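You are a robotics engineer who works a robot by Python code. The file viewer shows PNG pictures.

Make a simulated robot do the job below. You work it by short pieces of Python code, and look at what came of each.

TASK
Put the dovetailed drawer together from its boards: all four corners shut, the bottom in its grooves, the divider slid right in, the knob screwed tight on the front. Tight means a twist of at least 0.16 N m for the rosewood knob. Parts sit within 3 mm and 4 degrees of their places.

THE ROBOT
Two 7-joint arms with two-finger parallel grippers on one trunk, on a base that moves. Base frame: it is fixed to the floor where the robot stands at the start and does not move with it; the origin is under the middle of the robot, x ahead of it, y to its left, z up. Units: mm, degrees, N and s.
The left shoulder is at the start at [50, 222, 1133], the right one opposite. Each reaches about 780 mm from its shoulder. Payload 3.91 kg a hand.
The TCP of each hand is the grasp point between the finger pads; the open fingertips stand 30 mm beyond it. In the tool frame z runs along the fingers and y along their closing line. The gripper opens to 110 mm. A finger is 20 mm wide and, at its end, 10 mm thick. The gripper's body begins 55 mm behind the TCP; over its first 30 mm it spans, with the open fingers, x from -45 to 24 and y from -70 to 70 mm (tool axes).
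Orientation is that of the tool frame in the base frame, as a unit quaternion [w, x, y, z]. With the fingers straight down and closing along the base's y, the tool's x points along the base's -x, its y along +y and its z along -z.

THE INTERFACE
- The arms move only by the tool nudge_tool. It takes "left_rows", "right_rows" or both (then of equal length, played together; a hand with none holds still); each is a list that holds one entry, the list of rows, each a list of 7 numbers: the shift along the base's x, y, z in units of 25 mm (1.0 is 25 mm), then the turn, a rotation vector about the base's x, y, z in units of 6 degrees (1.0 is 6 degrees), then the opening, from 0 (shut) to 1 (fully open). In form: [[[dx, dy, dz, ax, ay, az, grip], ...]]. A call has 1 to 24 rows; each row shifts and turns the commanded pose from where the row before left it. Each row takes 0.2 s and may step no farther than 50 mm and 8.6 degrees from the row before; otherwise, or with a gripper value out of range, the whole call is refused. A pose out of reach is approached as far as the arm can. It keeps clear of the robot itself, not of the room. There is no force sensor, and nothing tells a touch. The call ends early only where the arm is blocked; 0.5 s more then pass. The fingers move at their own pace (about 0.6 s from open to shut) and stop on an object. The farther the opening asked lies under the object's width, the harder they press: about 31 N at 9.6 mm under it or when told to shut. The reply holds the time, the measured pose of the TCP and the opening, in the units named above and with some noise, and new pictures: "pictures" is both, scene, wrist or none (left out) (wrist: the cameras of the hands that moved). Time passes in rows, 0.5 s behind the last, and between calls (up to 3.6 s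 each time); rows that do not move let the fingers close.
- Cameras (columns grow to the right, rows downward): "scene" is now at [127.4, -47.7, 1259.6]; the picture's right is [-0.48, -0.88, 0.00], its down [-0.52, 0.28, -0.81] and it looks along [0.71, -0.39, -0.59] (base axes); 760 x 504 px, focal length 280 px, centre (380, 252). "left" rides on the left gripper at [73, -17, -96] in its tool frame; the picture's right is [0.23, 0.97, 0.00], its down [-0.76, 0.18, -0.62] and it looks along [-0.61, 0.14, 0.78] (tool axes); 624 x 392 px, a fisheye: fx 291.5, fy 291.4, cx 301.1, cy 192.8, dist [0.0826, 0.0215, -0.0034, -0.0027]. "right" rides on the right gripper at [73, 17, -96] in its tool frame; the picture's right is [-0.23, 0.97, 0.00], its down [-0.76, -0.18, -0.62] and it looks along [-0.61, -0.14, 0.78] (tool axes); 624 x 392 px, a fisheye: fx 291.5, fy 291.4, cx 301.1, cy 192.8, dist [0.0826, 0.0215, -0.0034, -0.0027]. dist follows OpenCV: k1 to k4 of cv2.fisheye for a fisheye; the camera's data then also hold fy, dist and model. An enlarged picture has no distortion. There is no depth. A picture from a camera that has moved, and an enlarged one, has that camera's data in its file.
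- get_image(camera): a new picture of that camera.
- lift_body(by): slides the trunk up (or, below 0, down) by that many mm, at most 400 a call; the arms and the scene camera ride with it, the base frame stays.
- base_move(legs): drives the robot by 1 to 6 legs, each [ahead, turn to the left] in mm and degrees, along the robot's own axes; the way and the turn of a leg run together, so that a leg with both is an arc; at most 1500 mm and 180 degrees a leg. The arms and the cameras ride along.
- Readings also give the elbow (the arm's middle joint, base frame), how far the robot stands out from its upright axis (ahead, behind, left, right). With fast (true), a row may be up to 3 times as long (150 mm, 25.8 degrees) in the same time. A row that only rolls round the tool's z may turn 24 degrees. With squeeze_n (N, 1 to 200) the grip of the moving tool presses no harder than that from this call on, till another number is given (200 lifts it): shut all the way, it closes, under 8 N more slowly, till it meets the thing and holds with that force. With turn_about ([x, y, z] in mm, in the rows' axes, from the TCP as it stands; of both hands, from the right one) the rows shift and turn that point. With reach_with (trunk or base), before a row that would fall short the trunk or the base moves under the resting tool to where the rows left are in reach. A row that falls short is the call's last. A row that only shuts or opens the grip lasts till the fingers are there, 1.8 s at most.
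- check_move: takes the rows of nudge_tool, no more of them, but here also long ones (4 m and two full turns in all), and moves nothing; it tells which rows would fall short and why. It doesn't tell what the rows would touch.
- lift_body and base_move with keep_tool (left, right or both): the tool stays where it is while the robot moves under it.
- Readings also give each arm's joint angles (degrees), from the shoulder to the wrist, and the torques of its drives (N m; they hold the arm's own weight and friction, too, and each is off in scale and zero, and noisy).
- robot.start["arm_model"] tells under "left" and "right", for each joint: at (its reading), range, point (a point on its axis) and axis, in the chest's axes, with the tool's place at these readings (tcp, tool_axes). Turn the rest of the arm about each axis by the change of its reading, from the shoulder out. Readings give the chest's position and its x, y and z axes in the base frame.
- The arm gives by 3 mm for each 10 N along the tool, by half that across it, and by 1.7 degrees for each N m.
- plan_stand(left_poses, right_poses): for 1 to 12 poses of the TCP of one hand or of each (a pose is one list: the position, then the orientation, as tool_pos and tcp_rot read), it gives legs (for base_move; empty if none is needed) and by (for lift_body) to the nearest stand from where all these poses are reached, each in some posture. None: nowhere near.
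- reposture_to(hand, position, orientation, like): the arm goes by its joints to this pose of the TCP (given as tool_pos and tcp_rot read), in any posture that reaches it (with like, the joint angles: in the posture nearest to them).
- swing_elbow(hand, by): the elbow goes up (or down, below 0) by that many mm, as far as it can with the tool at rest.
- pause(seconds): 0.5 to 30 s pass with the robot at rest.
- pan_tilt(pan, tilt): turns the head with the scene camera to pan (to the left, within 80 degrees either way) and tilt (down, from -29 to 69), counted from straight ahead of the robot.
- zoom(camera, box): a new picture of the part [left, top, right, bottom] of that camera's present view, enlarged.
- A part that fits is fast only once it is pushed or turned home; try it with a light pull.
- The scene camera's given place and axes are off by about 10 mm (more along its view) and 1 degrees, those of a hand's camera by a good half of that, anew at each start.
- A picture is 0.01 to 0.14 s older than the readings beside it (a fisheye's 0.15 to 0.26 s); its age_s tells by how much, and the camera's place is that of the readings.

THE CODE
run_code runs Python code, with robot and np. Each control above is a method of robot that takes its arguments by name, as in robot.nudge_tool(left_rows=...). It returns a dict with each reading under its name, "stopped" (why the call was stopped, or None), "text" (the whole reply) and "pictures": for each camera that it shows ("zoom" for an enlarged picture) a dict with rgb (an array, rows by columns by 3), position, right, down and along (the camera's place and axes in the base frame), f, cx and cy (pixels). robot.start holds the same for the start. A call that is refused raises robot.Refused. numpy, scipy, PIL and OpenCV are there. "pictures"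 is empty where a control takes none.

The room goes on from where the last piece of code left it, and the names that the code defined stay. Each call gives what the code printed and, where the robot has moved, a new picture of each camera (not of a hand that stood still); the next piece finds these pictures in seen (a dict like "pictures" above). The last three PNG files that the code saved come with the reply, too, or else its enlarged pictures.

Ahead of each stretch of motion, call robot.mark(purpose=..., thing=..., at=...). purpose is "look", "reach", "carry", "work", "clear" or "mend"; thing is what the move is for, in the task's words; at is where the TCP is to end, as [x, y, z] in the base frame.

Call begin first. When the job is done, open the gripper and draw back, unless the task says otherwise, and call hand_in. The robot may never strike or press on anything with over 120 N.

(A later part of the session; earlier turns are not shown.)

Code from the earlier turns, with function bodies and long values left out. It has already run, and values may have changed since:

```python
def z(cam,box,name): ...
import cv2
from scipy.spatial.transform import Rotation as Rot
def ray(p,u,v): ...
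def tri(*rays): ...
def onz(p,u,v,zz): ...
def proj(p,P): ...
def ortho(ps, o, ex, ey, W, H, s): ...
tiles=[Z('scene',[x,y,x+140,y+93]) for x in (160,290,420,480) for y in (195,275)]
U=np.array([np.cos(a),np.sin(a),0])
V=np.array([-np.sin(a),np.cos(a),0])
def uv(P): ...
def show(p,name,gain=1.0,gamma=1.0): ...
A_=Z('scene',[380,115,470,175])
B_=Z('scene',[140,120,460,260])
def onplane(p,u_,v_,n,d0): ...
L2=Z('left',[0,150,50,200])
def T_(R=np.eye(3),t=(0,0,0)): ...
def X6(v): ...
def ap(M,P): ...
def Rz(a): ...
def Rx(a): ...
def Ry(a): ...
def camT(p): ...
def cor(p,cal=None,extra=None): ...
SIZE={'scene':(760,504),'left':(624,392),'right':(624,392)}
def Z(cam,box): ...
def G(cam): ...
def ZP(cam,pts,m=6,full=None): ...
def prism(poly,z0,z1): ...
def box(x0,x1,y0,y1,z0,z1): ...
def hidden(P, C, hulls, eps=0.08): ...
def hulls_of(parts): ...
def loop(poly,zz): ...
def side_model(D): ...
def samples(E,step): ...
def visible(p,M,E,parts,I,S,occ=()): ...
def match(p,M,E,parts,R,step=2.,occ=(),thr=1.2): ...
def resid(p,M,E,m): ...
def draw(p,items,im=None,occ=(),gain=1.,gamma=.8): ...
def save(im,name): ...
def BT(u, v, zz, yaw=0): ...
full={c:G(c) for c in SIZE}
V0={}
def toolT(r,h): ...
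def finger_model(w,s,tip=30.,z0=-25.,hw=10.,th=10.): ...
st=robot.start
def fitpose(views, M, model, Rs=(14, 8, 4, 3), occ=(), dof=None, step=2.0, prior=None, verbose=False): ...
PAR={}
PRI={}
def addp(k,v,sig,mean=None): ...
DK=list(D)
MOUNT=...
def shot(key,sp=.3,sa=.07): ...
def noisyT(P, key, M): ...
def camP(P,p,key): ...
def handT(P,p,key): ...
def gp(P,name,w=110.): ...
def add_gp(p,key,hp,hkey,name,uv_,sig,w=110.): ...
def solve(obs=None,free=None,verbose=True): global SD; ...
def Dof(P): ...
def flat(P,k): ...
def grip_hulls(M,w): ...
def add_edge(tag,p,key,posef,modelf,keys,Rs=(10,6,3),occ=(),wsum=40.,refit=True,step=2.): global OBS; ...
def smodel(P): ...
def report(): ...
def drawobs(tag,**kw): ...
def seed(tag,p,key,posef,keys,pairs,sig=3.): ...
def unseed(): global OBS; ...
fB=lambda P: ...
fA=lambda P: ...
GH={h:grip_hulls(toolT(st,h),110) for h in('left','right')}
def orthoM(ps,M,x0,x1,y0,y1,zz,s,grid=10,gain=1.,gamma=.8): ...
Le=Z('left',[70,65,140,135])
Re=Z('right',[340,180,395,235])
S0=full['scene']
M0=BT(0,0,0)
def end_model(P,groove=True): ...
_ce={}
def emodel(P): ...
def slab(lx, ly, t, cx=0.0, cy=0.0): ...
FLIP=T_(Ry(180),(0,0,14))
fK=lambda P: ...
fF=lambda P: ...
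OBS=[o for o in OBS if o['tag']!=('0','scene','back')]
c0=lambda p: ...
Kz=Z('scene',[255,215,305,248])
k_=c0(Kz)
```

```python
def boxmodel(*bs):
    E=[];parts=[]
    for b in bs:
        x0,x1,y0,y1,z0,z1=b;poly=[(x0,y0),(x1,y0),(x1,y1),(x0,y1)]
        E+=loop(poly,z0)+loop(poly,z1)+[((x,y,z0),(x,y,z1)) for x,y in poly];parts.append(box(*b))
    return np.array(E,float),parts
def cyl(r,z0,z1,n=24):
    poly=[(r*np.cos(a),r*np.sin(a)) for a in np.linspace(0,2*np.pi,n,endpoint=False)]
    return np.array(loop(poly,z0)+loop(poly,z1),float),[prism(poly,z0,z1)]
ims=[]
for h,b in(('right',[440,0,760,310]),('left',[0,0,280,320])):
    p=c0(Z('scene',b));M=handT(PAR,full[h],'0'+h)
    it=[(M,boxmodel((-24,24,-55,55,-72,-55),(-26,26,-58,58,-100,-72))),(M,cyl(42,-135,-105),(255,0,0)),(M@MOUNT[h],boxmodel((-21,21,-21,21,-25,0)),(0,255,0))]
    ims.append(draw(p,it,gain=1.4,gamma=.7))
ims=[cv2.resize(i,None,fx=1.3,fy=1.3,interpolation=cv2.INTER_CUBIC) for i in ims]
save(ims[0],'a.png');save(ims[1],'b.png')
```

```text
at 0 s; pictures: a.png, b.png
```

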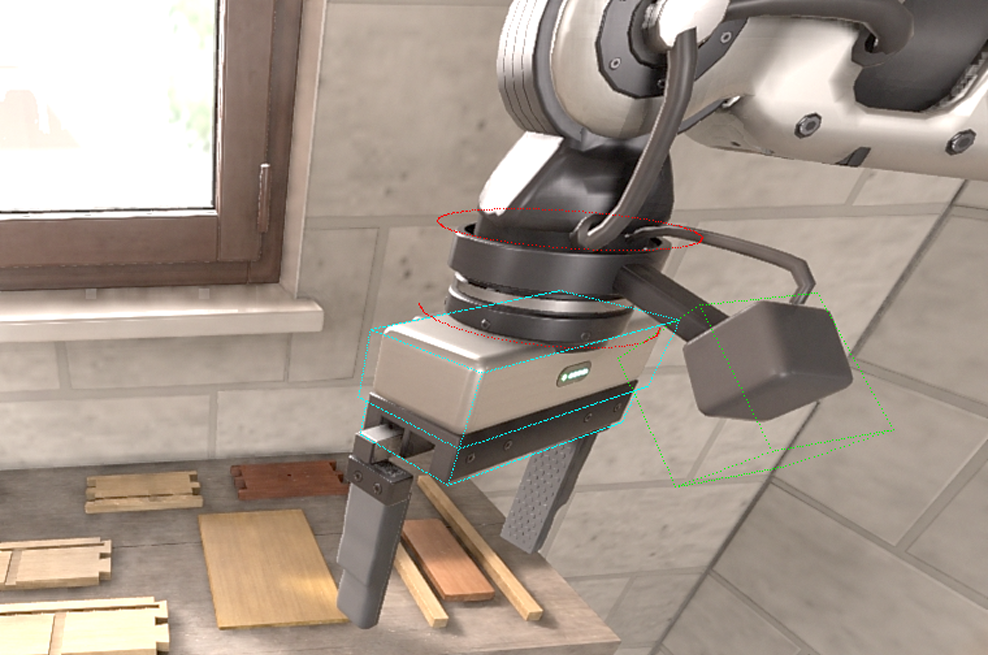

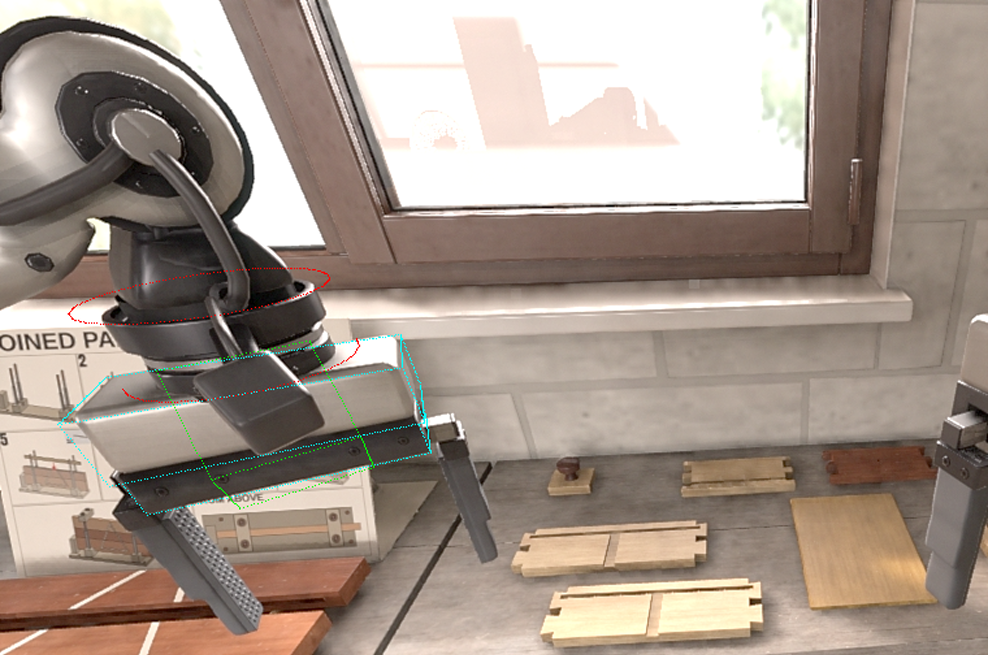

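```python
AM=robot.start['arm_model']
def fk(h,q,full_=False):
    m=AM[h];M=np.eye(4);pts=[];axs=[]
    for i in range(7):
        a=np.array(m['axis'][i]);a=a/np.linalg.norm(a);p=np.array(m['point'][i])
        pts.append(ap(M,p));axs.append(M[:3,:3]@a)
        R=Rot.from_rotvec(a*np.radians(q[i]-m['at'][i])).as_matrix();M=M@T_(R,p-R@p)
    R=np.array(m['tool_axes']).T;u_,_,vt=np.linalg.svd(R)
    Mt=M@T_(u_@vt,m['tcp'])
    return (Mt,np.array(pts),np.array(axs)) if full_ else Mt
def ik(h,Mt,q0,it=60,center=.03):
    q=np.array(q0,float);rg=np.array(AM[h]['range']);mid=rg.mean(1);half=(rg[:,1]-rg[:,0])/2
    for k in range(it):
        M,pts,axs=fk(h,q,True)
        e=np.r_[(Mt[:3,3]-M[:3,3])/200,Rot.from_matrix(Mt[:3,:3]@M[:3,:3].T).as_rotvec()]
        J=np.vstack([np.cross(axs,M[:3,3]-pts).T/200,axs.T])
        Ji=J.T@np.linalg.inv(J@J.T+1e-3*np.eye(6))
        x=(q-mid)/half;dq=Ji@e+(np.eye(7)-np.linalg.pinv(J)@J)@(-center*8*x**5)*(k<it-8)
        dq*=min(1,.25/max(abs(dq).max(),1e-9));q=np.clip(q+np.degrees(dq),rg[:,0],rg[:,1])
    M,pts,axs=fk(h,q,True)
    return q,np.linalg.norm(M[:3,3]-Mt[:3,3]),np.degrees(Rot.from_matrix(Mt[:3,:3]@M[:3,:3].T).magnitude()),pts
def W(u,v,zz): return u*U+v*V+np.array([0,0,zz])
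def frame(zax,xax,pos):
    zax=np.array(zax,float);zax/=np.linalg.norm(zax);xax=np.array(xax,float);xax=xax-zax*(xax@zax);xax/=np.linalg.norm(xax)
    return T_(np.stack([xax,np.cross(zax,xax),zax],1),pos)
Zu=np.array([0,0,1.]);sd=lambda a:np.sin(np.radians(a));cd=lambda a:np.cos(np.radians(a))
def chestT(u,v,hd,zz): return T_(Rz(hd),W(u,v,zz))
inv=np.linalg.inv
def interp(A,B,s):
    r=Rot.from_matrix(B[:3,:3]@A[:3,:3].T).as_rotvec()
    return T_(Rot.from_rotvec(r*s).as_matrix()@A[:3,:3],A[:3,3]*(1-s)+B[:3,3]*s)
def chain(h,C,poses,q0,names=None,n=5):
    q=np.array(q0,float);prev=C@fk(h,q)
    for i,M in enumerate(poses):
        for s in np.linspace(0,1,n+1)[1:]: q,ep,er,pts=ik(h,inv(C)@interp(prev,M,s),q,it=25)
        prev=M;print(names[i] if names else i,q.round(0),'err',round(ep,1),round(er,1),'elbow',uv(ap(C,pts[3])).round(0),'wrist',uv(ap(C,pts[5])).round(0))
    return q
# grip on an end board: board frame x=length; t=+-1 top end; n=+1 inner face, -1 outer face
def end_grip(t,n,al,d,cam_out=True,gap=1.5):
    nn=np.array([0,0,n*1.]);tt=np.array([t*1.,0,0]);zt_=-(nn*cd(al)+tt*sd(al));xt=(tt*cd(al)-nn*sd(al))*(1 if cam_out else -1)
    h=gap+30*cd(al)+10*sd(al);under=0 if n>0 else 14
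    return frame(zt_,xt,tt*(d+23*sd(al))+np.array([0,0,under])+nn*h)
def seatT(MA,sx): # end board standing in side MA at its end sx (+1 right, -1 left)
    zax=np.array([-sx,0,0.]);y=np.array([0,1.,0]);x=np.cross(y,zax)
    return MA@T_(np.stack([x,y,zax],1),[sx*120,0,85])
MA=fA(PAR)
print('front x axis',uv(fF(PAR)[:3,0]),'seat',uv(seatT(MA,1)[:3,0]),'back x',uv(fK(PAR)[:3,0]),'seat',uv(seatT(MA,-1)[:3,0]))
gF=end_grip(1,-1,45,55);gK=end_grip(-1,1,45,35)
for (ur,vr,hd,zc) in[(380,0,-23.4,1080),(340,0,-23.4,1040)]:
    C=chestT(ur,vr,hd,zc);print('stand',ur,vr,hd,zc)
    Fs=BT(740,-140,785,181)@FLIP
    up=lambda M,d:T_(t=(0,0,d))@M
    pl=seatT(MA,1)@gF;pk=fK(PAR)@gK;pl2=seatT(MA,-1)@gK
    chain('right',C,[fF(PAR)@gF,Fs@gF,up(Fs@gF,100)@T_(Rz(90)),pl,up(pl,60)@T_(Rz(-90)),pk,up(pk,150)@T_(Rz(90)),pl2],AM['right']['at'],['pickF','screw','mid','placeF','mid','pickK','mid','placeK'])
    chain('left',C,[frame(-Zu*cd(15)+U*sd(15),-U,W(905,262,835))]+[frame(-Zu,Rz(a)@(-U),W(740,-140,845)) for a in(0,-90,-180,-270)],AM['left']['at'])
```

```text
front x axis [ 0.02 -1.   -0.  ] seat [0. 0. 1.] back x [-0.02  1.    0.  ] seat [ 0.  0. -1.]
stand 380 0 -23.4 1080
pickF [ -66.  118.   83.   70.  -27.   84. -172.] err 332.2 81.7 elbow [ 582. -473. 1141.] wrist [ 856. -450. 1230.]
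screw [ -66.  102.   61.  112.  -38.   51. -172.] err 154.7 83.5 elbow [ 518. -506. 1104.] wrist [ 767. -364. 1070.]
mid [ -46.  105.   34.  118.  -41.   52. -164.] err 0.0 0.0 elbow [ 516. -504. 1131.] wrist [ 744. -346. 1049.]
placeF [-58. 147.  51. 119. -39.  16. -41.] err 35.3 6.5 elbow [ 662. -366. 1208.] wrist [ 753. -126. 1075.]
mid [ -57.  147.   64.  118.  -48.   29. -118.] err 5.6 1.0 elbow [ 660. -364. 1212.] wrist [ 745. -100. 1131.]
pickK [ -66.  130.   91.  106.  -51.   41. -172.] err 355.8 46.0 elbow [ 626. -434. 1164.] wrist [ 785. -206. 1240.]
mid [ -66.  147.   58.   81.  -23.   49. -161.] err 32.2 3.7 elbow [ 678. -364. 1176.] wrist [ 905. -197. 1114.]
placeK [-57. 147.  48. 111. -28.  -8. -31.] err 311.7 44.3 elbow [ 660. -366. 1210.] wrist [ 790. -144. 1079.]
0 [  87.   49.  -97.   92. -103.   70. -135.] err 0.0 0.0 elbow [ 632.  438. 1066.] wrist [ 856.  262. 1019.]
1 [ 90. -13. -99.  77. -88.  81. -91.] err 0.0 0.0 elbow [ 713.  144. 1078.] wrist [ 740. -140. 1035.]
2 [  89.  -12.  -98.   77.  -89.   82. -172.] err 0.0 9.3 elbow [ 713.  145. 1073.] wrist [ 740. -140. 1035.]
3 [  89.  -12.  -97.   77.  -90.   83. -172.] err 0.4 99.2 elbow [ 714.  146. 1071.] wrist [ 740. -140. 1035.]
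4 [ 90. -13. -98.  77. -88.  82.  -1.] err 0.0 0.0 elbow [ 713.  145. 1076.] wrist [ 740. -140. 1035.]
stand 340 0 -23.4 1040
pickF [ -66.  122.   92.   63.  -31.   89. -172.] err 343.9 76.8 elbow [ 559. -459. 1112.] wrist [ 819. -450. 1236.]
screw [ -66.  105.   69.  107.  -37.   57. -172.] err 158.4 77.7 elbow [ 492. -501. 1073.] wrist [ 745. -364. 1079.]
mid [ -49.  112.   42.  109.  -35.   57. -164.] err 0.0 0.0 elbow [ 501. -491. 1109.] wrist [ 744. -346. 1049.]
placeF [-58. 147.  58. 109. -35.  28. -44.] err 29.5 4.8 elbow [ 623. -365. 1166.] wrist [ 751. -123. 1074.]
mid [ -57.  147.   68.  107.  -40.   39. -126.] err 12.8 2.0 elbow [ 620. -363. 1173.] wrist [ 747. -107. 1131.]
pickK [ -66.  134.   95.   97.  -50.   49. -172.] err 353.5 46.1 elbow [ 600. -417. 1132.] wrist [ 765. -205. 1236.]
mid [ -66.  147.   62.   67.  -23.   60. -161.] err 71.7 8.1 elbow [ 638. -364. 1137.] wrist [ 898. -239. 1123.]
placeK [-66. 147.  67.  99. -73.  19.   4.] err 289.2 34.5 elbow [ 637. -363. 1139.] wrist [ 790. -124. 1087.]
0 [  91.   43.  -96.   81.  -97.   73. -142.] err 0.0 0.0 elbow [ 613.  416. 1043.] wrist [ 856.  262. 1019.]
1 [  95.  -14.  -98.   68.  -82.   84. -100.] err 0.0 0.0 elbow [ 671.  139. 1064.] wrist [ 740. -140. 1035.]
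2 [  91.  -13.  -92.   68.  -88.   88. -172.] err 0.1 17.6 elbow [ 672.  141. 1045.] wrist [ 740. -140. 1035.]
3 [  90.  -13.  -91.   68.  -89.   89. -172.] err 0.4 107.5 elbow [ 672.  141. 1041.] wrist [ 740. -140. 1035.]
4 [ 94. -13. -95.  68. -84.  85. -10.] err 0.0 0.0 elbow [ 672.  140. 1056.] wrist [ 740. -140. 1035.]
at 0 s; pictures: none, as the robot has not moved
```

```python
for (ur,vr,hd,zc) in[(370,0,-23.4,1090),(340,0,-23.4,1050)]:
    C=chestT(ur,vr,hd,zc);print('stand',ur,vr,hd,zc)
    q,ep,er,_=ik('right',inv(C)@fF(PAR)@gF,[70,30,-60,60,-60,60,90])
    chain('right',C,[fF(PAR)@gF,Fs@gF,up(Fs@gF,100)@T_(Rz(-90)),pl,up(pl,60)@T_(Rz(90)),pk,up(pk,150)@T_(Rz(-90)),pl2],q,['pickF','screw','mid','placeF','mid','pickK','mid','placeK'])
```

```text
stand 370 0 -23.4 1090
pickF [ 69.  44. -79.  45. -52.  80.  81.] err 0.0 0.0 elbow [ 643. -409. 1012.] wrist [ 923. -419.  943.]
screw [ 53.  74. -75. 110. -62.  53. 106.] err 0.0 0.0 elbow [ 514. -500. 1033.] wrist [ 744. -346.  949.]
mid [ 55.  77. -59. 116. -59.  65.  28.] err 0.0 0.0 elbow [ 504. -506. 1050.] wrist [ 744. -346. 1049.]
placeF [ 72.  35. -73. 116. -92.  58. -13.] err 0.0 0.0 elbow [ 672. -370. 1015.] wrist [ 744.  -95. 1070.]
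mid [ 84.  35. -76. 116. -82.  58.  79.] err 0.0 0.0 elbow [ 681. -371. 1069.] wrist [ 744.  -95. 1129.]
pickK [ 68.  29. -81.  69. -66.  57. 114.] err 0.0 0.0 elbow [ 677. -346.  992.] wrist [ 905. -175.  943.]
mid [ 80.  32. -73.  77. -67.  69.  39.] err 0.0 0.0 elbow [ 686. -359. 1051.] wrist [ 905. -175. 1093.]
placeK [ 82.  -8. -89.  80. -96.  46.  -3.] err 0.0 0.0 elbow [ 713. -157. 1048.] wrist [ 741.  131. 1050.]
stand 340 0 -23.4 1050
pickF [ 76.  37. -81.  32. -51.  87.  79.] err 0.0 0.0 elbow [ 641. -378.  992.] wrist [ 923. -419.  943.]
screw [ 63.  71. -77. 106. -59.  59. 109.] err 0.0 0.0 elbow [ 502. -495. 1003.] wrist [ 744. -346.  949.]
mid [ 67.  73. -63. 109. -57.  71.  31.] err 0.0 0.0 elbow [ 501. -498. 1016.] wrist [ 744. -346. 1049.]
placeF [ 79.  33. -74. 109. -83.  59. -17.] err 0.0 0.0 elbow [ 653. -363. 1007.] wrist [ 744.  -95. 1070.]
mid [ 92.  33. -77. 107. -72.  59.  73.] err 0.0 0.0 elbow [ 657. -363. 1063.] wrist [ 744.  -95. 1129.]
pickK [ 75.  26. -83.  62. -61.  61. 112.] err 0.0 0.0 elbow [ 663. -329.  979.] wrist [ 905. -175.  943.]
mid [ 87.  27. -75.  65. -62.  74.  35.] err 0.0 0.0 elbow [ 670. -335. 1041.] wrist [ 905. -175. 1093.]
placeK [ 87.  -8. -86.  73. -87.  49. -11.] err 0.0 0.0 elbow [ 684. -152. 1035.] wrist [ 741.  131. 1050.]
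at 0 s; pictures: none, as the robot has not moved
```

```python
robot.mark(purpose='look',thing='room for the base at the bench',at=st['right_tool_pos'])
r1=robot.pan_tilt(pan=0,tilt=55);print(r1['text'])
```

```text
t: 1.3
left_tool_pos: [464.5, 27.6, 1060.0]
left_tcp_rot: [0.0, 0.0, 1.0, 0.0]
left_grip_width: 109.8
left_joint angles: [95.1, 13.9, -74.8, 80.6, -87.7, 107.0, -112.3]
left_joint torques: [9.43, -0.36, 7.75, -0.22, 0.04, 0.03, -0.05]
left_elbow: [341.9, 274.1, 1165.2]
right_tool_pos: [278.1, -292.6, 1086.3]
right_tcp_rot: [0.001, 0.001, 1.0, 0.0]
right_grip_width: 109.6
right_joint angles: [-7.4, 109.0, 33.7, 131.4, -58.8, 95.6, -130.1]
right_joint torques: [5.39, 4.95, 4.76, -2.54, 0.08, 0.11, 0.03]
right_elbow: [79.8, -498.6, 1238.2]
trunk travel left (down, up): [-375.0, 107.0]
robot x, y, heading: [-1.3, 0.9, 0.1]
stands out: [510.0, 293.0, 342.0, 571.0]
chest position: [-0.2, -0.2, 1132.5]
chest axes: [[1.0, 0.0, 0.0], [0.0, 1.0, 0.0], [0.0, 0.0, 1.0]]
head pan, tilt: [-0.1, 54.9]
at 1 s; pictures: scene
```

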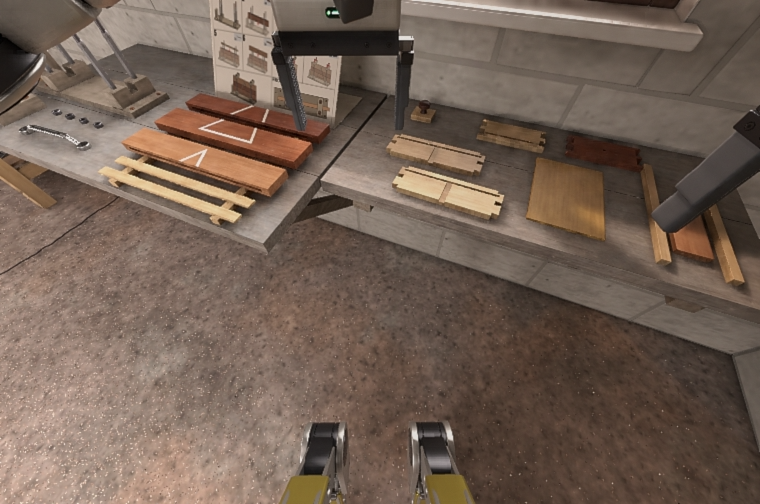

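```python
BB={'side':box(-122,122,-42,42,0,14),'end':box(-87,87,-42,42,0,14)}
OBJS={'A':(fA,smodel,'side',['A','zt','D']),'B':(fB,smodel,'side',['B','zt','D']),'back':(fK,emodel,'end',['back','zt','E']),'front':(fF,emodel,'end',['front','zt','E'])}
f1=G('scene');shot('1scene',.5,.12)
V1={k:ZP('scene',ap(f(PAR),BB[b]),6,f1) for k,(f,m,b,ks) in OBJS.items()}
for it in range(2):
    for k,(f,m,b,ks) in OBJS.items(): add_edge(('1','scene',k),V1[k],'1scene',f,m,ks,Rs=(8,5,3))
    solve(verbose=False)
solve(verbose=['scene','left','right','zt','A','B','front','back','1scene','0scene']);report()
A_['cam']='scene';B_['cam']='scene'
a_=c0(A_);P=onplane(a_,510,220,U,1005);print('sill back',uv(P),'front',uv(onz(a_,553,265,P[2])),'low',uv(onplane(a_,547,348,U,uv(onz(a_,553,265,P[2]))[0])))
s1=Z('scene',[400,0,720,120]);show(s1,'a.png')
```

```text
it 0 cost 197.1
scene [ 7.71 -5.99  9.19  0.06 -0.15  0.31] +- [0.5  0.47 0.67 0.07 0.08 0.07]
left [-0.54 -2.08 -5.1   1.06  0.47  0.3 ] +- [0.13 0.28 0.62 0.07 0.06 0.04]
right [-5.71 -1.06  5.99 -0.36  0.31  0.03] +- [0.12 0.27 0.6  0.07 0.05 0.03]
zt [778.76] +- [0.86]
A [739.92 174.62   0.77] +- [0.56 0.48 0.07]
B [619.99 108.41  -0.38] +- [0.49 0.37 0.06]
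0scene [-0.01 -0.05  0.01 -0.01 -0.01  0.01] +- [0.27 0.27 0.27 0.06 0.06 0.06]
back [901.04  10.46 181.21] +- [0.67 0.57 0.07]
front [ 918.24 -213.56  181.24] +- [0.77 0.62 0.07]
1scene [ 0.05  0.1  -0.01  0.03  0.01 -0.02] +- [0.35 0.37 0.36 0.06 0.06 0.06]
('0', 'scene', 'A') 432 med 0.21 in 0.93
('0', 'left', 'A') 257 med 0.13 in 0.99
('0', 'scene', 'B') 413 med 0.14 in 1.0
('0', 'left', 'B') 356 med 0.1 in 0.97
('0', 'right', 'B') 399 med 0.09 in 0.95
('0', 'scene', 'front') 216 med 0.43 in 0.94
('0', 'scene', 'back') 269 med 0.48 in 0.82
('0', 'left', 'back') 86 med 0.48 in 0.85
('0', 'left', 'front') 120 med 0.42 in 0.92
('1', 'scene', 'A') 432 med 0.14 in 0.98
('1', 'scene', 'B') 392 med 0.1 in 0.97
('1', 'scene', 'back') 275 med 0.32 in 0.85
('1', 'scene', 'front') 240 med 0.38 in 0.9
sill back [1005.   -242.25 1030.29] front [ 948.62 -242.87 1030.29] low [ 948.62 -244.5  1002.45]
at 1 s; pictures: a.png
```

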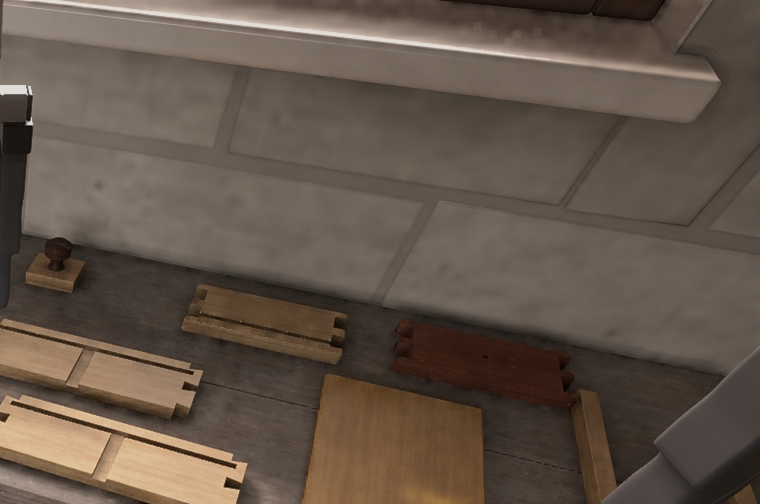

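```python
from scipy.interpolate import PchipInterpolator
LAST=r1
CMD={h:toolT(st,h) for h in('left','right')};GRIP={'left':110.,'right':110.}
def quat(M):
    q=Rot.from_matrix(M[:3,:3]).as_quat();return [float(q[3]),float(q[0]),float(q[1]),float(q[2])]
def row(A,B,g):
    return [float(x) for x in np.r_[(B[:3,3]-A[:3,3])/25,np.degrees(Rot.from_matrix(B[:3,:3]@A[:3,:3].T).as_rotvec())/6,np.clip(g/110,0,1)]]
def dense(A,g0,wps,blend=.35):
    # wps: list of (pose, opening); returns dense blended path and its cost axis
    Ms=[A]+[w[0] for w in wps];gs=[g0]+[w[1] for w in wps];out=[]
    n=len(Ms);K=40
    def L(i,s): return interp(Ms[i],Ms[i+1],s),gs[i]*(1-s)+gs[i+1]*s
    bl=[0]+[(w[2] if len(w)>2 else blend) for w in wps[:-1]]+[0]
    for i in range(n-1):
        for s in np.linspace(bl[i],1-bl[i+1],K): out.append(L(i,s))
        if i<n-2 and bl[i+1]>0:
            b=bl[i+1]
            for s in np.linspace(0,1,K)[1:-1]:
                a_,ga=L(i,1-b+b*s);b_,gb=L(i+1,b*s);out.append((interp(a_,b_,s),ga*(1-s)+gb*s))
    return out
def plan(h,wps,vel=40.,ang=7.5,n=None,start=None,g0=None,ease=True):
    A=CMD[h] if start is None else start;g0=GRIP[h] if g0 is None else g0
    d=dense(A,g0,wps);c=[0.]
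    for (a,ga),(b,gb) in zip(d[:-1],d[1:]):
        r=row(a,b,0);c.append(c[-1]+max(np.linalg.norm(r[:3])*25/vel,np.linalg.norm(r[3:6])*6/ang,abs(gb-ga)/35,1e-9))
    c=np.array(c);N=max(1,int(np.ceil(c[-1]+(1.5 if ease and c[-1]>1 else 0)))) if n is None else n
    w=np.ones(N)
    if ease and N>=4: w[0]=.45;w[-1]=.3;w[-2]=.75
    elif ease and N>=2: w[-1]=.6
    s=np.cumsum(w)/w.sum()*c[-1];out=[]
    for x in s:
        j=min(max(np.searchsorted(c,x),1),len(c)-1);f=np.clip((x-c[j-1])/(c[j]-c[j-1]),0,1)
        out.append((interp(d[j-1][0],d[j][0],f),d[j-1][1]*(1-f)+d[j][1]*f))
    out[-1]=(wps[-1][0],wps[-1][1]);return out
def rows_of(h,pl,A=None):
    A=CMD[h] if A is None else A;R=[]
    for M,g in pl: R.append(row(A,M,g));A=M
    return R
def perr(A,B):
    return uv(A[:3,3]-B[:3,3]),uv(np.degrees(Rot.from_matrix(A[:3,:3]@B[:3,:3].T).as_rotvec()))
def status(r=None,hs=('left','right')):
    r=r or LAST
    for h in hs:
        M=toolT(r,h);e,a=perr(M,CMD[h])
        print(h,'at',uv(M[:3,3]),'err',e,a,'grip',r[h+'_grip_width'],'\n   q',r[h+'_joint angles'],'tau',r[h+'_joint torques'],'elbow',uv(np.array(r[h+'_elbow'])).round(0))
    print('t',r['t'],'chest',uv(np.array(r['chest position'])),'base',r['robot x, y, heading'],'stopped',r['stopped'])
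LOG=[]
def play(quiet=False,opts={},**pls):
    global LAST
    N=max(len(p) for p in pls.values())
    pls={h:list(p)+[p[-1]]*(N-len(p)) for h,p in pls.items()}
    nch=int(np.ceil(N/24));sz=int(np.ceil(N/nch))
    for i in range(0,N,sz):
        kw={h+'_rows':[rows_of(h,p[i:i+sz])] for h,p in pls.items()}
        r=robot.nudge_tool(**kw,**opts);LAST=r
        for h,p in pls.items(): CMD[h],GRIP[h]=p[i:i+sz][-1]
        LOG.append((dict(CMD),dict(GRIP),{k:v for k,v in r.items() if k!='pictures'}))
        if r['stopped']:
            print('STOPPED',r['stopped']);print(r['text']);status(r);raise RuntimeError('stopped')
    if not quiet: status(r,list(pls))
    return r
def check(**pls):
    kw={}
    for h,p in pls.items():
        k=max(1,int(np.ceil(len(p)/24)));p=list(p)[::-1][::k][::-1];kw[h+'_rows']=[rows_of(h,p)]
    if len(kw)==2:
        N=max(len(v[0]) for v in kw.values())
        for v in kw.values(): v[0]+=[[0]*6+[v[0][-1][6]]]*(N-len(v[0]))
    print(robot.check_move(**kw)['text'])
def mark(purpose,thing,M): robot.mark(purpose=purpose,thing=thing,at=[round(float(x),1) for x in (M[:3,3] if np.ndim(M)==2 else M)])
def sh(M,du=0,dv=0,dz=0): return T_(t=W(du,dv,dz))@M
def yawed(M,a): return T_(Rz(a)@M[:3,:3],M[:3,3])
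C1=chestT(355,0,-23.4,0)
tgt=inv(C1)@fF(PAR)@gF
A=CMD['right']
check(right=plan('right',[(yawed(T_(A[:3,:3],A[:3,3]*.7+.3*tgt[:3,3]),-120),110),(tgt,100)]))
```

```text
right hand would fall short: row 15, 16, 17, 18, 19 (row 15: joint 1, 2 at its end (1 is at the shoulder); short by 25.0 mm and 13.0 degrees; another posture of the arm reaches the last pose; with reach_with the robot looks for a place from which the rows are in reach)
at 1 s; pictures: scene
```

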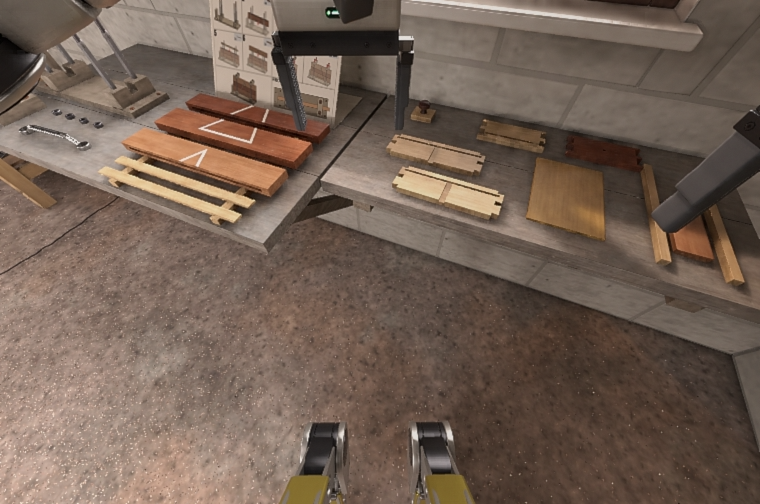

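```python
s0=c0(S0);s1_=camP(PAR,f1,'1scene')
b_=c0(B_);P=onz(b_,107,452,779);print('sheet foot',uv(P))
o,d=ray(b_,72,170);t=(P@V-o@V)/(d@V);print('sheet top',uv(o+d*t))
C1=chestT(380,0,-23.4,0)
stage=inv(C1)@sh(fF(PAR)@gF,-120,-10,70+80)
q,ep,er,pts=ik('right',T_(t=(0,0,-1132.5))@stage,[60,50,-70,80,-55,65,95]);print(q,ep,er,pts[3],stage[:3,3])
mark('reach','front',stage)
LAST=robot.reposture_to(hand='right',position=[float(x) for x in stage[:3,3]],orientation=quat(stage),like=[float(x) for x in q])
CMD['right']=stage;status()
```

```text
sheet foot [743.93 475.37 779.  ]
sheet top [ 893.46  475.37 1042.69]
[ 67.75  76.35 -70.83  95.1  -51.42  76.02 101.36] 8.038873388460929e-14 2.425087767261152e-14 [ 134.44 -507.    -27.5 ] [ 414.05 -302.81  958.55]
left at [ 411.28  217.87 1060.  ] err [0.05 0.13 0.  ] [0. 0. 0.] grip 109.8 
   q [94.7, 14.0, -75.0, 80.8, -87.9, 106.7, -112.2] tau [9.73, -0.45, 7.9, -0.01, 0.07, -0.04, -0.05] elbow [ 195.  392. 1167.]
right at [ 503.64 -105.11  957.6 ] err [ 1.29 -1.27 -0.95] [0.17 0.06 0.12] grip 109.6 
   q [62.3, 75.7, -64.9, 94.8, -52.7, 76.7, 101.5] tau [9.88, 2.31, 6.94, 0.77, 0.72, 0.01, -0.01] elbow [ 333. -406. 1099.]
t 6.4 chest [  -0.27   -0.12 1136.  ] base [-1.3, 0.9, 0.1] stopped None
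at 6 s; pictures: scene, right
```

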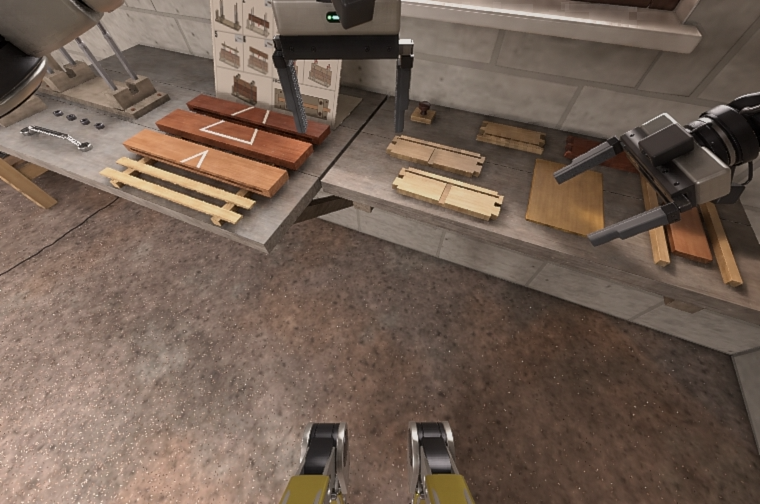

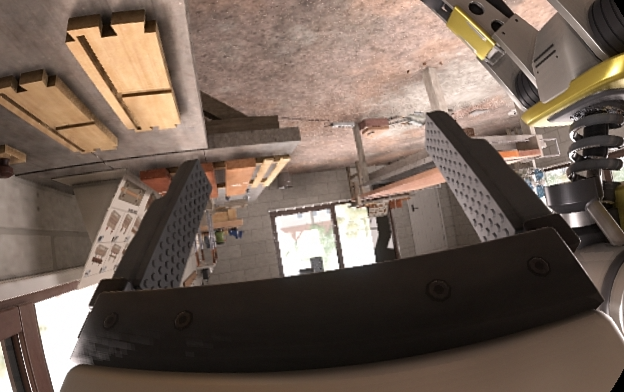

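```python
SH=[1]
def snap(cams,objs,fit=True,Rs=(8,5,3),occ=None,sp=.4,sa=.08,minvis=.25):
    SH[0]+=1;n=str(SH[0]);out={'n':n}
    occ_=[]
    for h in('left','right'): occ_+=grip_hulls(toolT(LAST,h),LAST[h+'_grip_width'])
    occ_+=list(occ or [])
    for c in cams:
        fl=G(c);out[c]=fl;shot(n+c,sp,sa)
        if c!='scene': print(c,'cam-vs-reading',*perr(camT(fl)@inv(MOUNT[c]),toolT(LAST,c)))
        for k in objs.get(c,[]) if isinstance(objs,dict) else objs:
            f,m,b,ks=OBJS[k]
            try: p=ZP(c,ap(f(PAR),BB[b]),6,fl)
            except Exception as e: print(c,k,e);continue
            out[c,k]=p
            if fit: add_edge((n,c,k),p,n+c,f,m,ks,Rs=Rs,occ=occ_)
    out['occ']=occ_
    return out
def refit(S,Rs=(4,3),free=None,verbose=False,refit_=True):
    for key,p in S.items():
        if isinstance(key,tuple):
            c,k=key;f,m,b,ks=OBJS[k];add_edge((S['n'],c,k),p,S['n']+c,f,m,ks,Rs=Rs,occ=S['occ'],refit=refit_)
    solve(free=free,verbose=verbose)
def rep(n):
    for o in OBS:
        if 'm' in o and o['tag'][0]==n:
            r=o['f'](PAR)/o['m']['w'];print(o['tag'],len(r),'med',np.median(abs(r)).round(2),'in',np.mean(abs(r)<1.2).round(2))
S2=snap(['right'],['A','B'],Rs=(12,8,5,3));solve(verbose=False);refit(S2,verbose=['scene','left','right','zt','A','B','2right']);rep('2')
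save(np.hstack([drawobs(('2','right',k)) for k in 'AB']),'a.png')
def baseT(r): 
    x,y,hd=r['robot x, y, heading'];return T_(Rz(hd),(x,y,0))
def chestM(r): return T_(np.array(r['chest axes']).T,r['chest position'])
```

```text
right cam-vs-reading [ 0.16  1.72 -0.12] [-0.01  0.14 -0.17]
it 1 cost 222.5
scene [ 7.76 -6.19  9.74  0.07 -0.21  0.29] +- [0.47 0.45 0.53 0.07 0.07 0.07]
left [-0.65 -2.03 -4.84  1.04  0.5   0.28] +- [0.12 0.26 0.41 0.07 0.06 0.04]
right [-5.74 -1.    6.23 -0.37  0.37 -0.  ] +- [0.1  0.25 0.4  0.06 0.05 0.03]
zt [778.54] +- [0.44]
A [740.48 175.41   0.78] +- [0.4  0.39 0.06]
B [620.58 109.08  -0.34] +- [0.32 0.31 0.05]
2right [ 0.21  1.03 -0.26  0.   -0.01 -0.13] +- [0.36 0.29 0.31 0.05 0.06 0.05]
('2', 'right', 'A') 412 med 0.19 in 0.97
('2', 'right', 'B') 443 med 0.2 in 0.96
at 6 s; pictures: a.png
```

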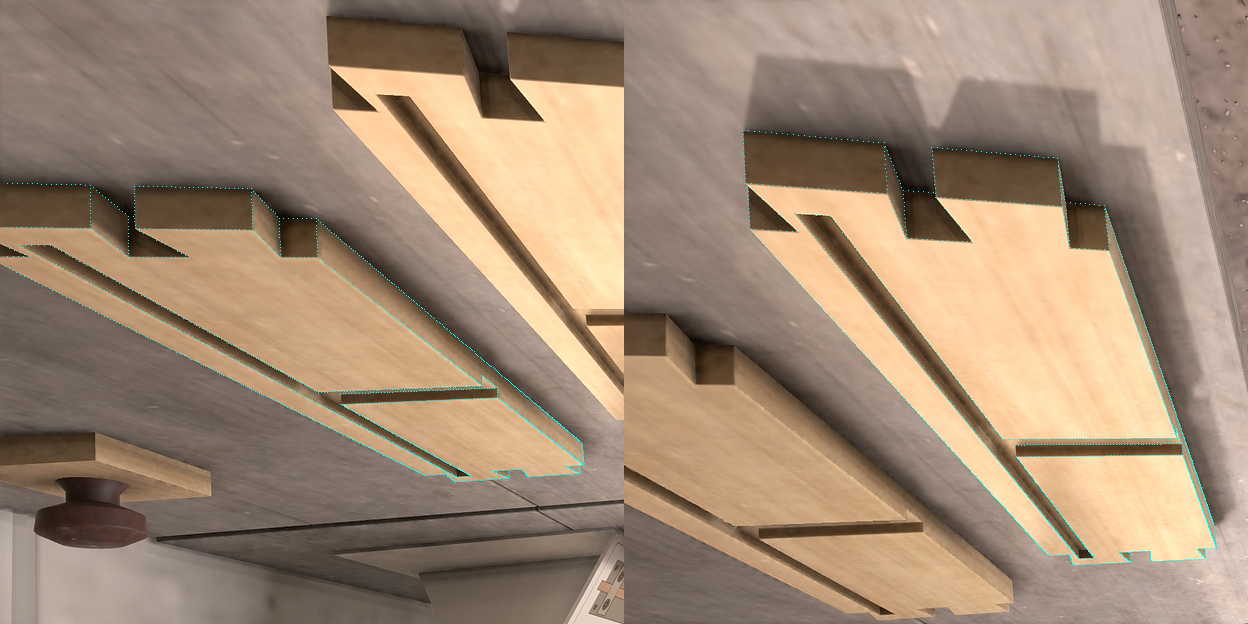

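```python
for k in PAR:
    if k[0].isdigit(): PRI[k]=(PRI[k][0],np.array([.7]*3+[.1]*3))
solve(verbose=False)
kp=ZP('right',W(905,262,805)+box(-30,30,-30,30,-25,22),2);kq=camP(PAR,kp,'2right')
cdir=W(905,262,805)-kq['position'];cdir[2]=0;cdir/=np.linalg.norm(cdir)
Mk=T_(np.stack([np.cross(cdir,Zu),Zu,-cdir],1),W(905,262,778.5))
save(orthoM([kq],Mk,-40,40,-5,55,0,10,5,1.4),'a.png')
```

```text
at 6 s; pictures: a.png
```

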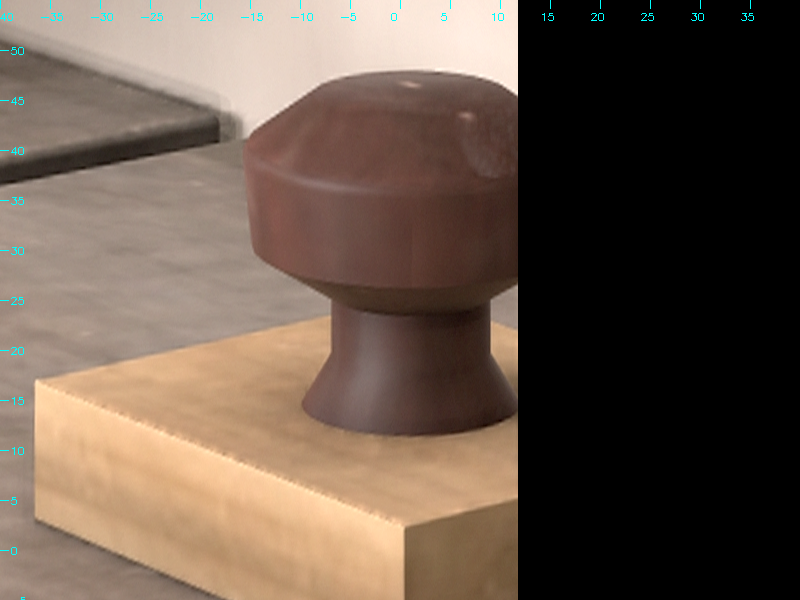

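```python
KN0=kp
def rebase(r0,r1,keep=()):
    Dm=chestM(r1)@inv(chestM(r0))
    for h in CMD:
        if h not in keep: CMD[h]=Dm@CMD[h]
r0=LAST
mark('reach','front',sh(fF(PAR)@gF,-120,-10,80))
LAST=robot.base_move(legs=[[0,-25.2],[380,1.8]]);print(LAST['stopped'])
rebase(r0,LAST);r0=LAST
LAST=robot.lift_body(by=-70);rebase(r0,LAST);status()
```

```text
None
left at [838.12  44.47 990.  ] err [ 0.55 -0.56 -3.45] [-0.    0.   -0.03] grip 109.8 
   q [94.5, 14.0, -74.9, 80.9, -88.1, 106.6, -112.3] tau [9.16, -0.17, 7.35, 0.21, -0.04, -0.06, -0.01] elbow [ 709.  289. 1096.]
right at [ 795.94 -287.63  888.4 ] err [-0.26 -0.98 -3.59] [ 0.16 -0.11  0.12] grip 109.6 
   q [61.6, 75.8, -64.5, 94.8, -52.8, 76.5, 101.2] tau [8.9, 2.32, 6.44, 0.92, 0.76, -0.17, 0.0] elbow [ 525. -499. 1032.]
t 11.6 chest [ 373.7     4.69 1069.4 ] base [344.5, -150.9, -22.9] stopped None
at 12 s; pictures: scene, right, left
```

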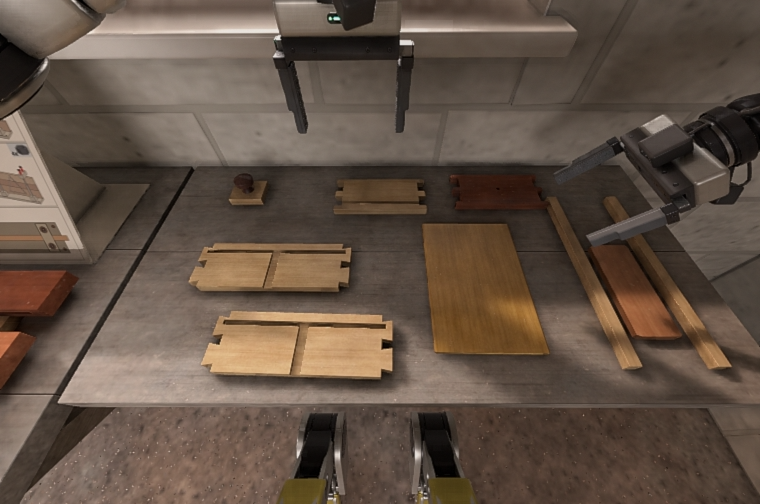

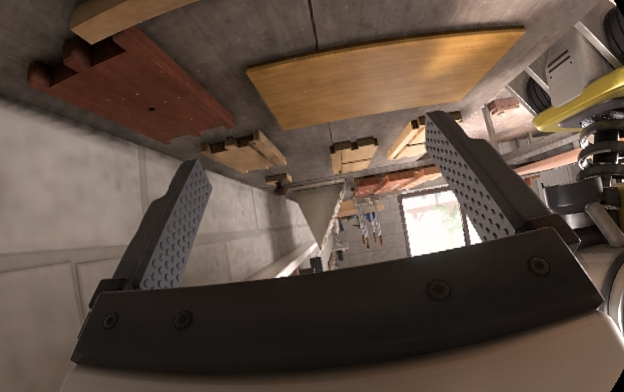

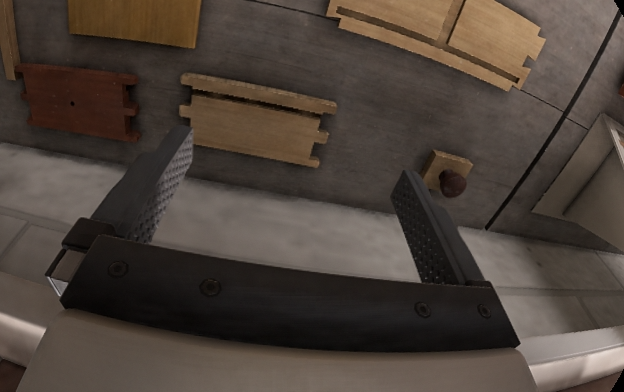

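```python
for h in CMD: CMD[h]=sh(CMD[h],dz=-3.4)
S3=snap(['scene','left','right'],{'scene':['A','B','back','front'],'left':['A','back','front'],'right':['front','back']},Rs=(12,8,5,3),sp=3,sa=.3)
solve(verbose=False);refit(S3,verbose=['scene','left','right','zt','A','B','front','back','3scene','3left','3right']);rep('3')
for c in SIZE:
    M=camT(S3[c])@(inv(MOUNT[c]) if c!='scene' else np.eye(4));print(c,*perr(M@X6(PAR['3'+c]),M))
save(np.hstack([drawobs(('3','right','front'),gain=1.5),drawobs(('3','left','back'),gain=1.3)]),'a.png')
save(np.hstack([drawobs(('3','scene','front'),gain=1.5),drawobs(('3','scene','A'),gain=1.)]),'b.png')
p=ZP('right',ap(fF(PAR),box(70,86,-42,42,0,14)),4);show(p,'c.png',1.6,.7)
```

```text
left cam-vs-reading [1.57 0.54 0.45] [-0.02 -0.05  0.13]
right cam-vs-reading [ 2.25 -1.08  0.64] [ 0.03  0.12 -0.05]
it 0 cost 411.2
scene [ 7.27 -6.14  9.67  0.1  -0.14  0.32] +- [0.74 0.69 0.79 0.07 0.08 0.08]
left [-0.59 -2.12 -5.03  1.03  0.48  0.29] +- [0.14 0.28 0.51 0.08 0.06 0.04]
right [-5.7  -1.09  6.05 -0.39  0.32  0.02] +- [0.11 0.26 0.49 0.07 0.05 0.03]
zt [778.52] +- [0.59]
A [740.83 175.16   0.74] +- [0.52 0.57 0.07]
B [620.81 108.92  -0.39] +- [0.46 0.5  0.06]
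back [902.23  10.82 181.17] +- [0.52 0.67 0.07]
front [ 919.23 -213.32  181.19] +- [0.58 0.71 0.07]
3scene [-0.46 -0.86  0.83 -0.05 -0.01 -0.03] +- [0.66 0.63 0.59 0.08 0.07 0.07]
3left [-0.23  0.76  0.32 -0.07  0.02 -0.01] +- [0.69 0.63 0.48 0.05 0.12 0.07]
3right [ 0.27 -0.53  0.92 -0.09 -0.13 -0.08] +- [0.65 0.66 0.58 0.08 0.08 0.08]
('3', 'scene', 'A') 451 med 0.19 in 0.94
('3', 'scene', 'B') 435 med 0.22 in 0.99
('3', 'scene', 'back') 269 med 0.33 in 0.86
('3', 'scene', 'front') 250 med 0.43 in 0.91
('3', 'left', 'A') 395 med 0.23 in 0.93
('3', 'left', 'back') 238 med 0.42 in 0.91
('3', 'left', 'front') 234 med 0.31 in 0.96
('3', 'right', 'front') 217 med 0.33 in 0.92
('3', 'right', 'back') 269 med 0.88 in 0.71
scene [ 1.17  0.49 -0.18] [-0.01  0.05  0.03]
left [ 0.21  0.77 -0.32] [0.07 0.02 0.01]
right [ 0.52  0.48 -0.84] [0.13 0.01 0.12]
at 12 s; pictures: a.png, b.png, c.png
```

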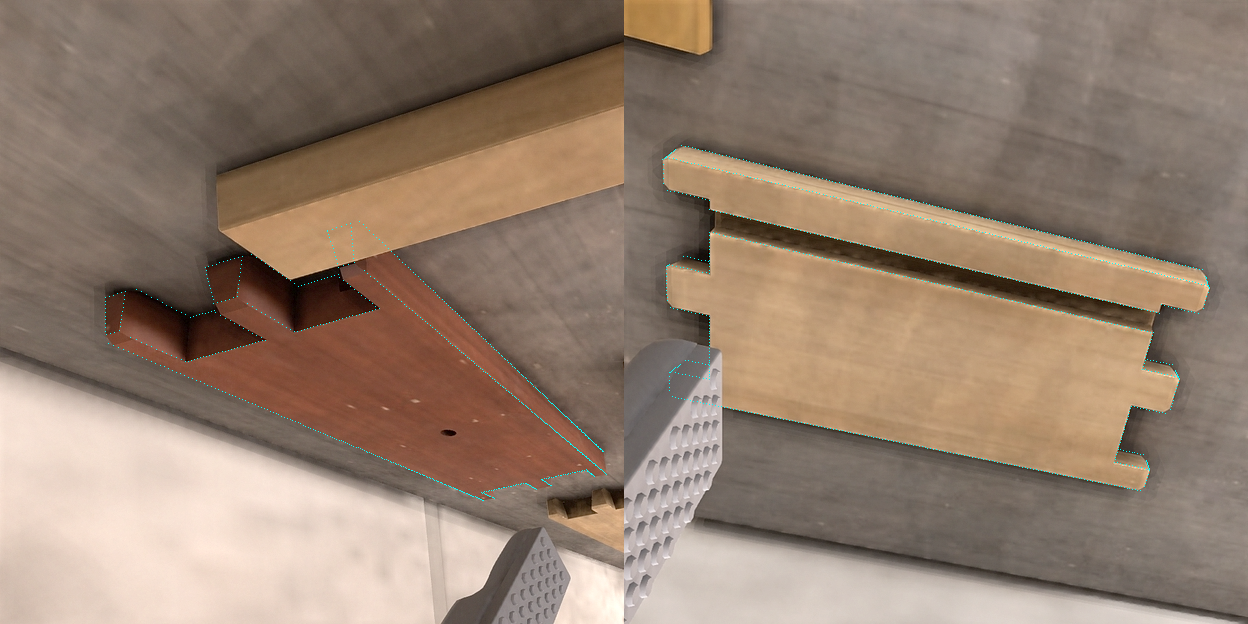

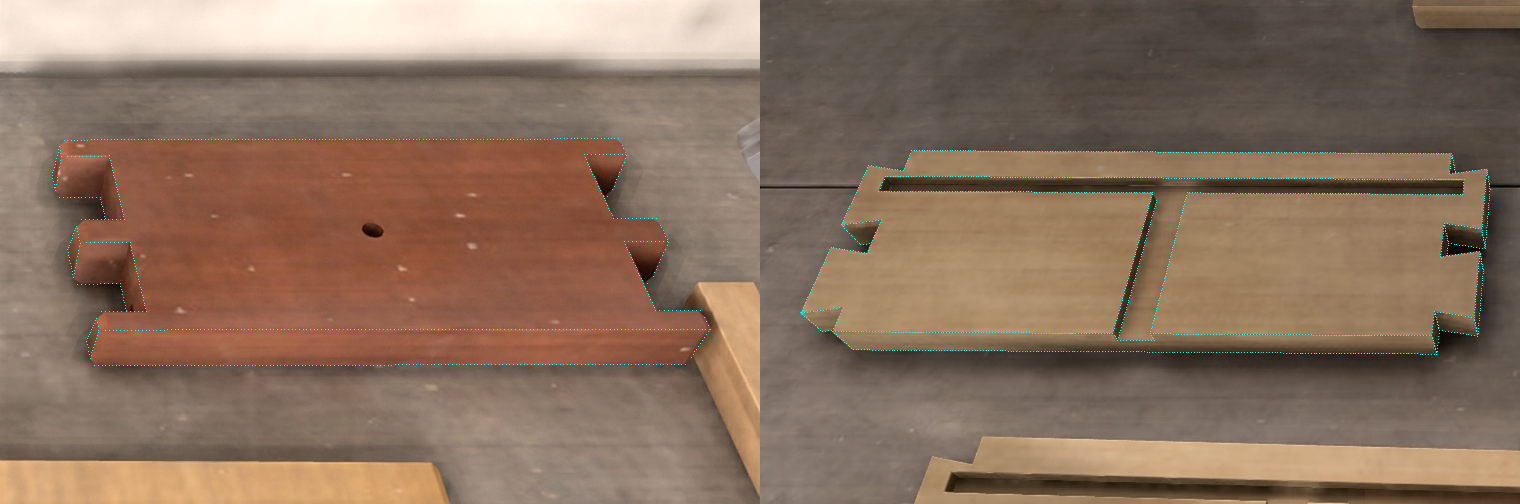

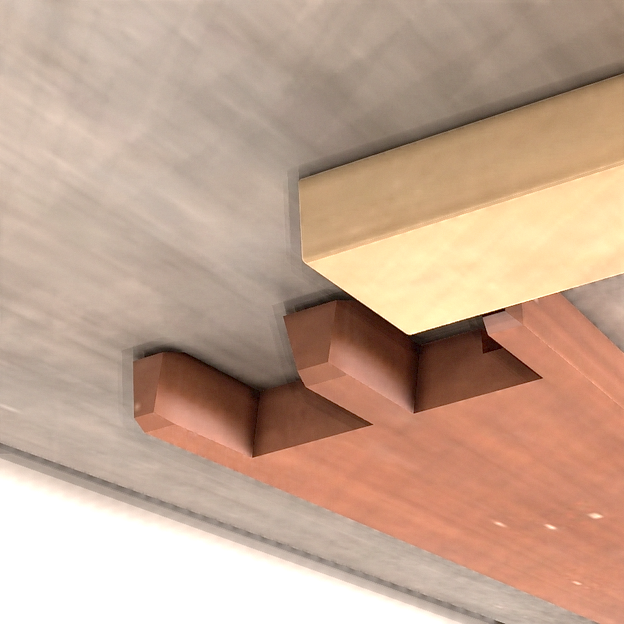

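```python
for k in PAR:
    if k[0].isdigit() and k[1:] in SIZE: PRI[k]=(PRI[k][0],np.array([.8]*3+[.1]*3))
OBS=[o for o in OBS if o['tag']!=('3','right','back')]
def circ(r,zz,n=24): return loop([(r*np.cos(a),r*np.sin(a)) for a in np.linspace(0,2*np.pi,n,endpoint=False)],zz)
def rev(prof,n=24): return np.array([(r*np.cos(a),r*np.sin(a),zz) for r,zz in prof for a in np.linspace(0,2*np.pi,n,endpoint=False)])
addp('KD',[11,16.3,17,17,26,11,32],1.)
def knob_model(P,stud=False):
    r0,r1,z1,r2,z2,r3,z3=P['KD']
    E=circ(r0,0)+circ(r1,z1)+circ(r2,z2)+circ(r3,z3)
    return np.array(E,float),[rev([(r0,0),(8,6)]),rev([(8,5),(8,13)]),rev([(8,12),(r1,z1),(r2,z2),(r3,z3)])]
def block_model(P):
    E,p=boxmodel((-30,30,-25,25,0,14));E2,p2=knob_model(P)
    return np.concatenate([E,E2+[0,0,14]]),p+[q+[0,0,14] for q in p2]
addp('knob',[906,263,1],50);fN=lambda P:flat(P,'knob')
BB['block']=box(-32,32,-27,27,0,48);OBJS['knob']=(fN,block_model,'block',['knob','zt','KD'])
for c in('scene','left'): S3[c,'knob']=ZP(c,ap(fN(PAR),BB['block']),6,S3[c])
S2['right','knob']=KN0
for it in range(3):
    for S,c in((S3,'scene'),(S3,'left'),(S2,'right')):
        add_edge((S['n'],c,'knob'),S[c,'knob'],S['n']+c,fN,block_model,['knob','zt','KD'],Rs=(14,8,5,3) if it==0 else (5,3),occ=S['occ'])
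    solve(verbose=False)
solve(verbose=['zt','knob','KD','A','front','back']);rep('3')
save(np.hstack([drawobs(('3','left','knob'),gain=1.5)[60:564],drawobs(('3','scene','knob'),gain=1.5)]),'a.png')
Hs=ZP('scene',ap(fF(PAR),box(-12,12,-12,12,0,0)),1);Hl=ZP('left',ap(fF(PAR),box(-12,12,-12,12,0,0)),1)
Mtop=fF(PAR)@T_(Ry(180))
save(np.hstack([orthoM([camP(PAR,p,k)],Mtop,-10,10,-10,10,0,20,2,1.6) for p,k in((Hs,'3scene'),(Hl,'3left'))]),'b.png')
```

```text
it 0 cost 428.4
zt [778.91] +- [0.51]
A [740.76 174.61   0.69] +- [0.45 0.45 0.05]
back [901.96  10.23 181.12] +- [0.42 0.49 0.06]
front [ 918.78 -213.82  181.15] +- [0.44 0.52 0.06]
KD [11.05 16.03 15.98 16.99 25.56 11.07 30.71] +- [0.04 0.07 0.08 0.04 0.07 0.08 0.06]
knob [907.77 262.95   1.21] +- [0.5  0.52 0.07]
('3', 'scene', 'A') 451 med 0.19 in 0.94
('3', 'scene', 'B') 435 med 0.22 in 0.99
('3', 'scene', 'back') 269 med 0.36 in 0.84
('3', 'scene', 'front') 250 med 0.43 in 0.91
('3', 'left', 'A') 395 med 0.23 in 0.93
('3', 'left', 'back') 238 med 0.44 in 0.91
('3', 'left', 'front') 234 med 0.29 in 0.96
('3', 'right', 'front') 217 med 0.28 in 0.93
('3', 'scene', 'knob') 206 med 0.34 in 0.86
('3', 'left', 'knob') 184 med 0.36 in 0.87
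at 12 s; pictures: a.png, b.png
```

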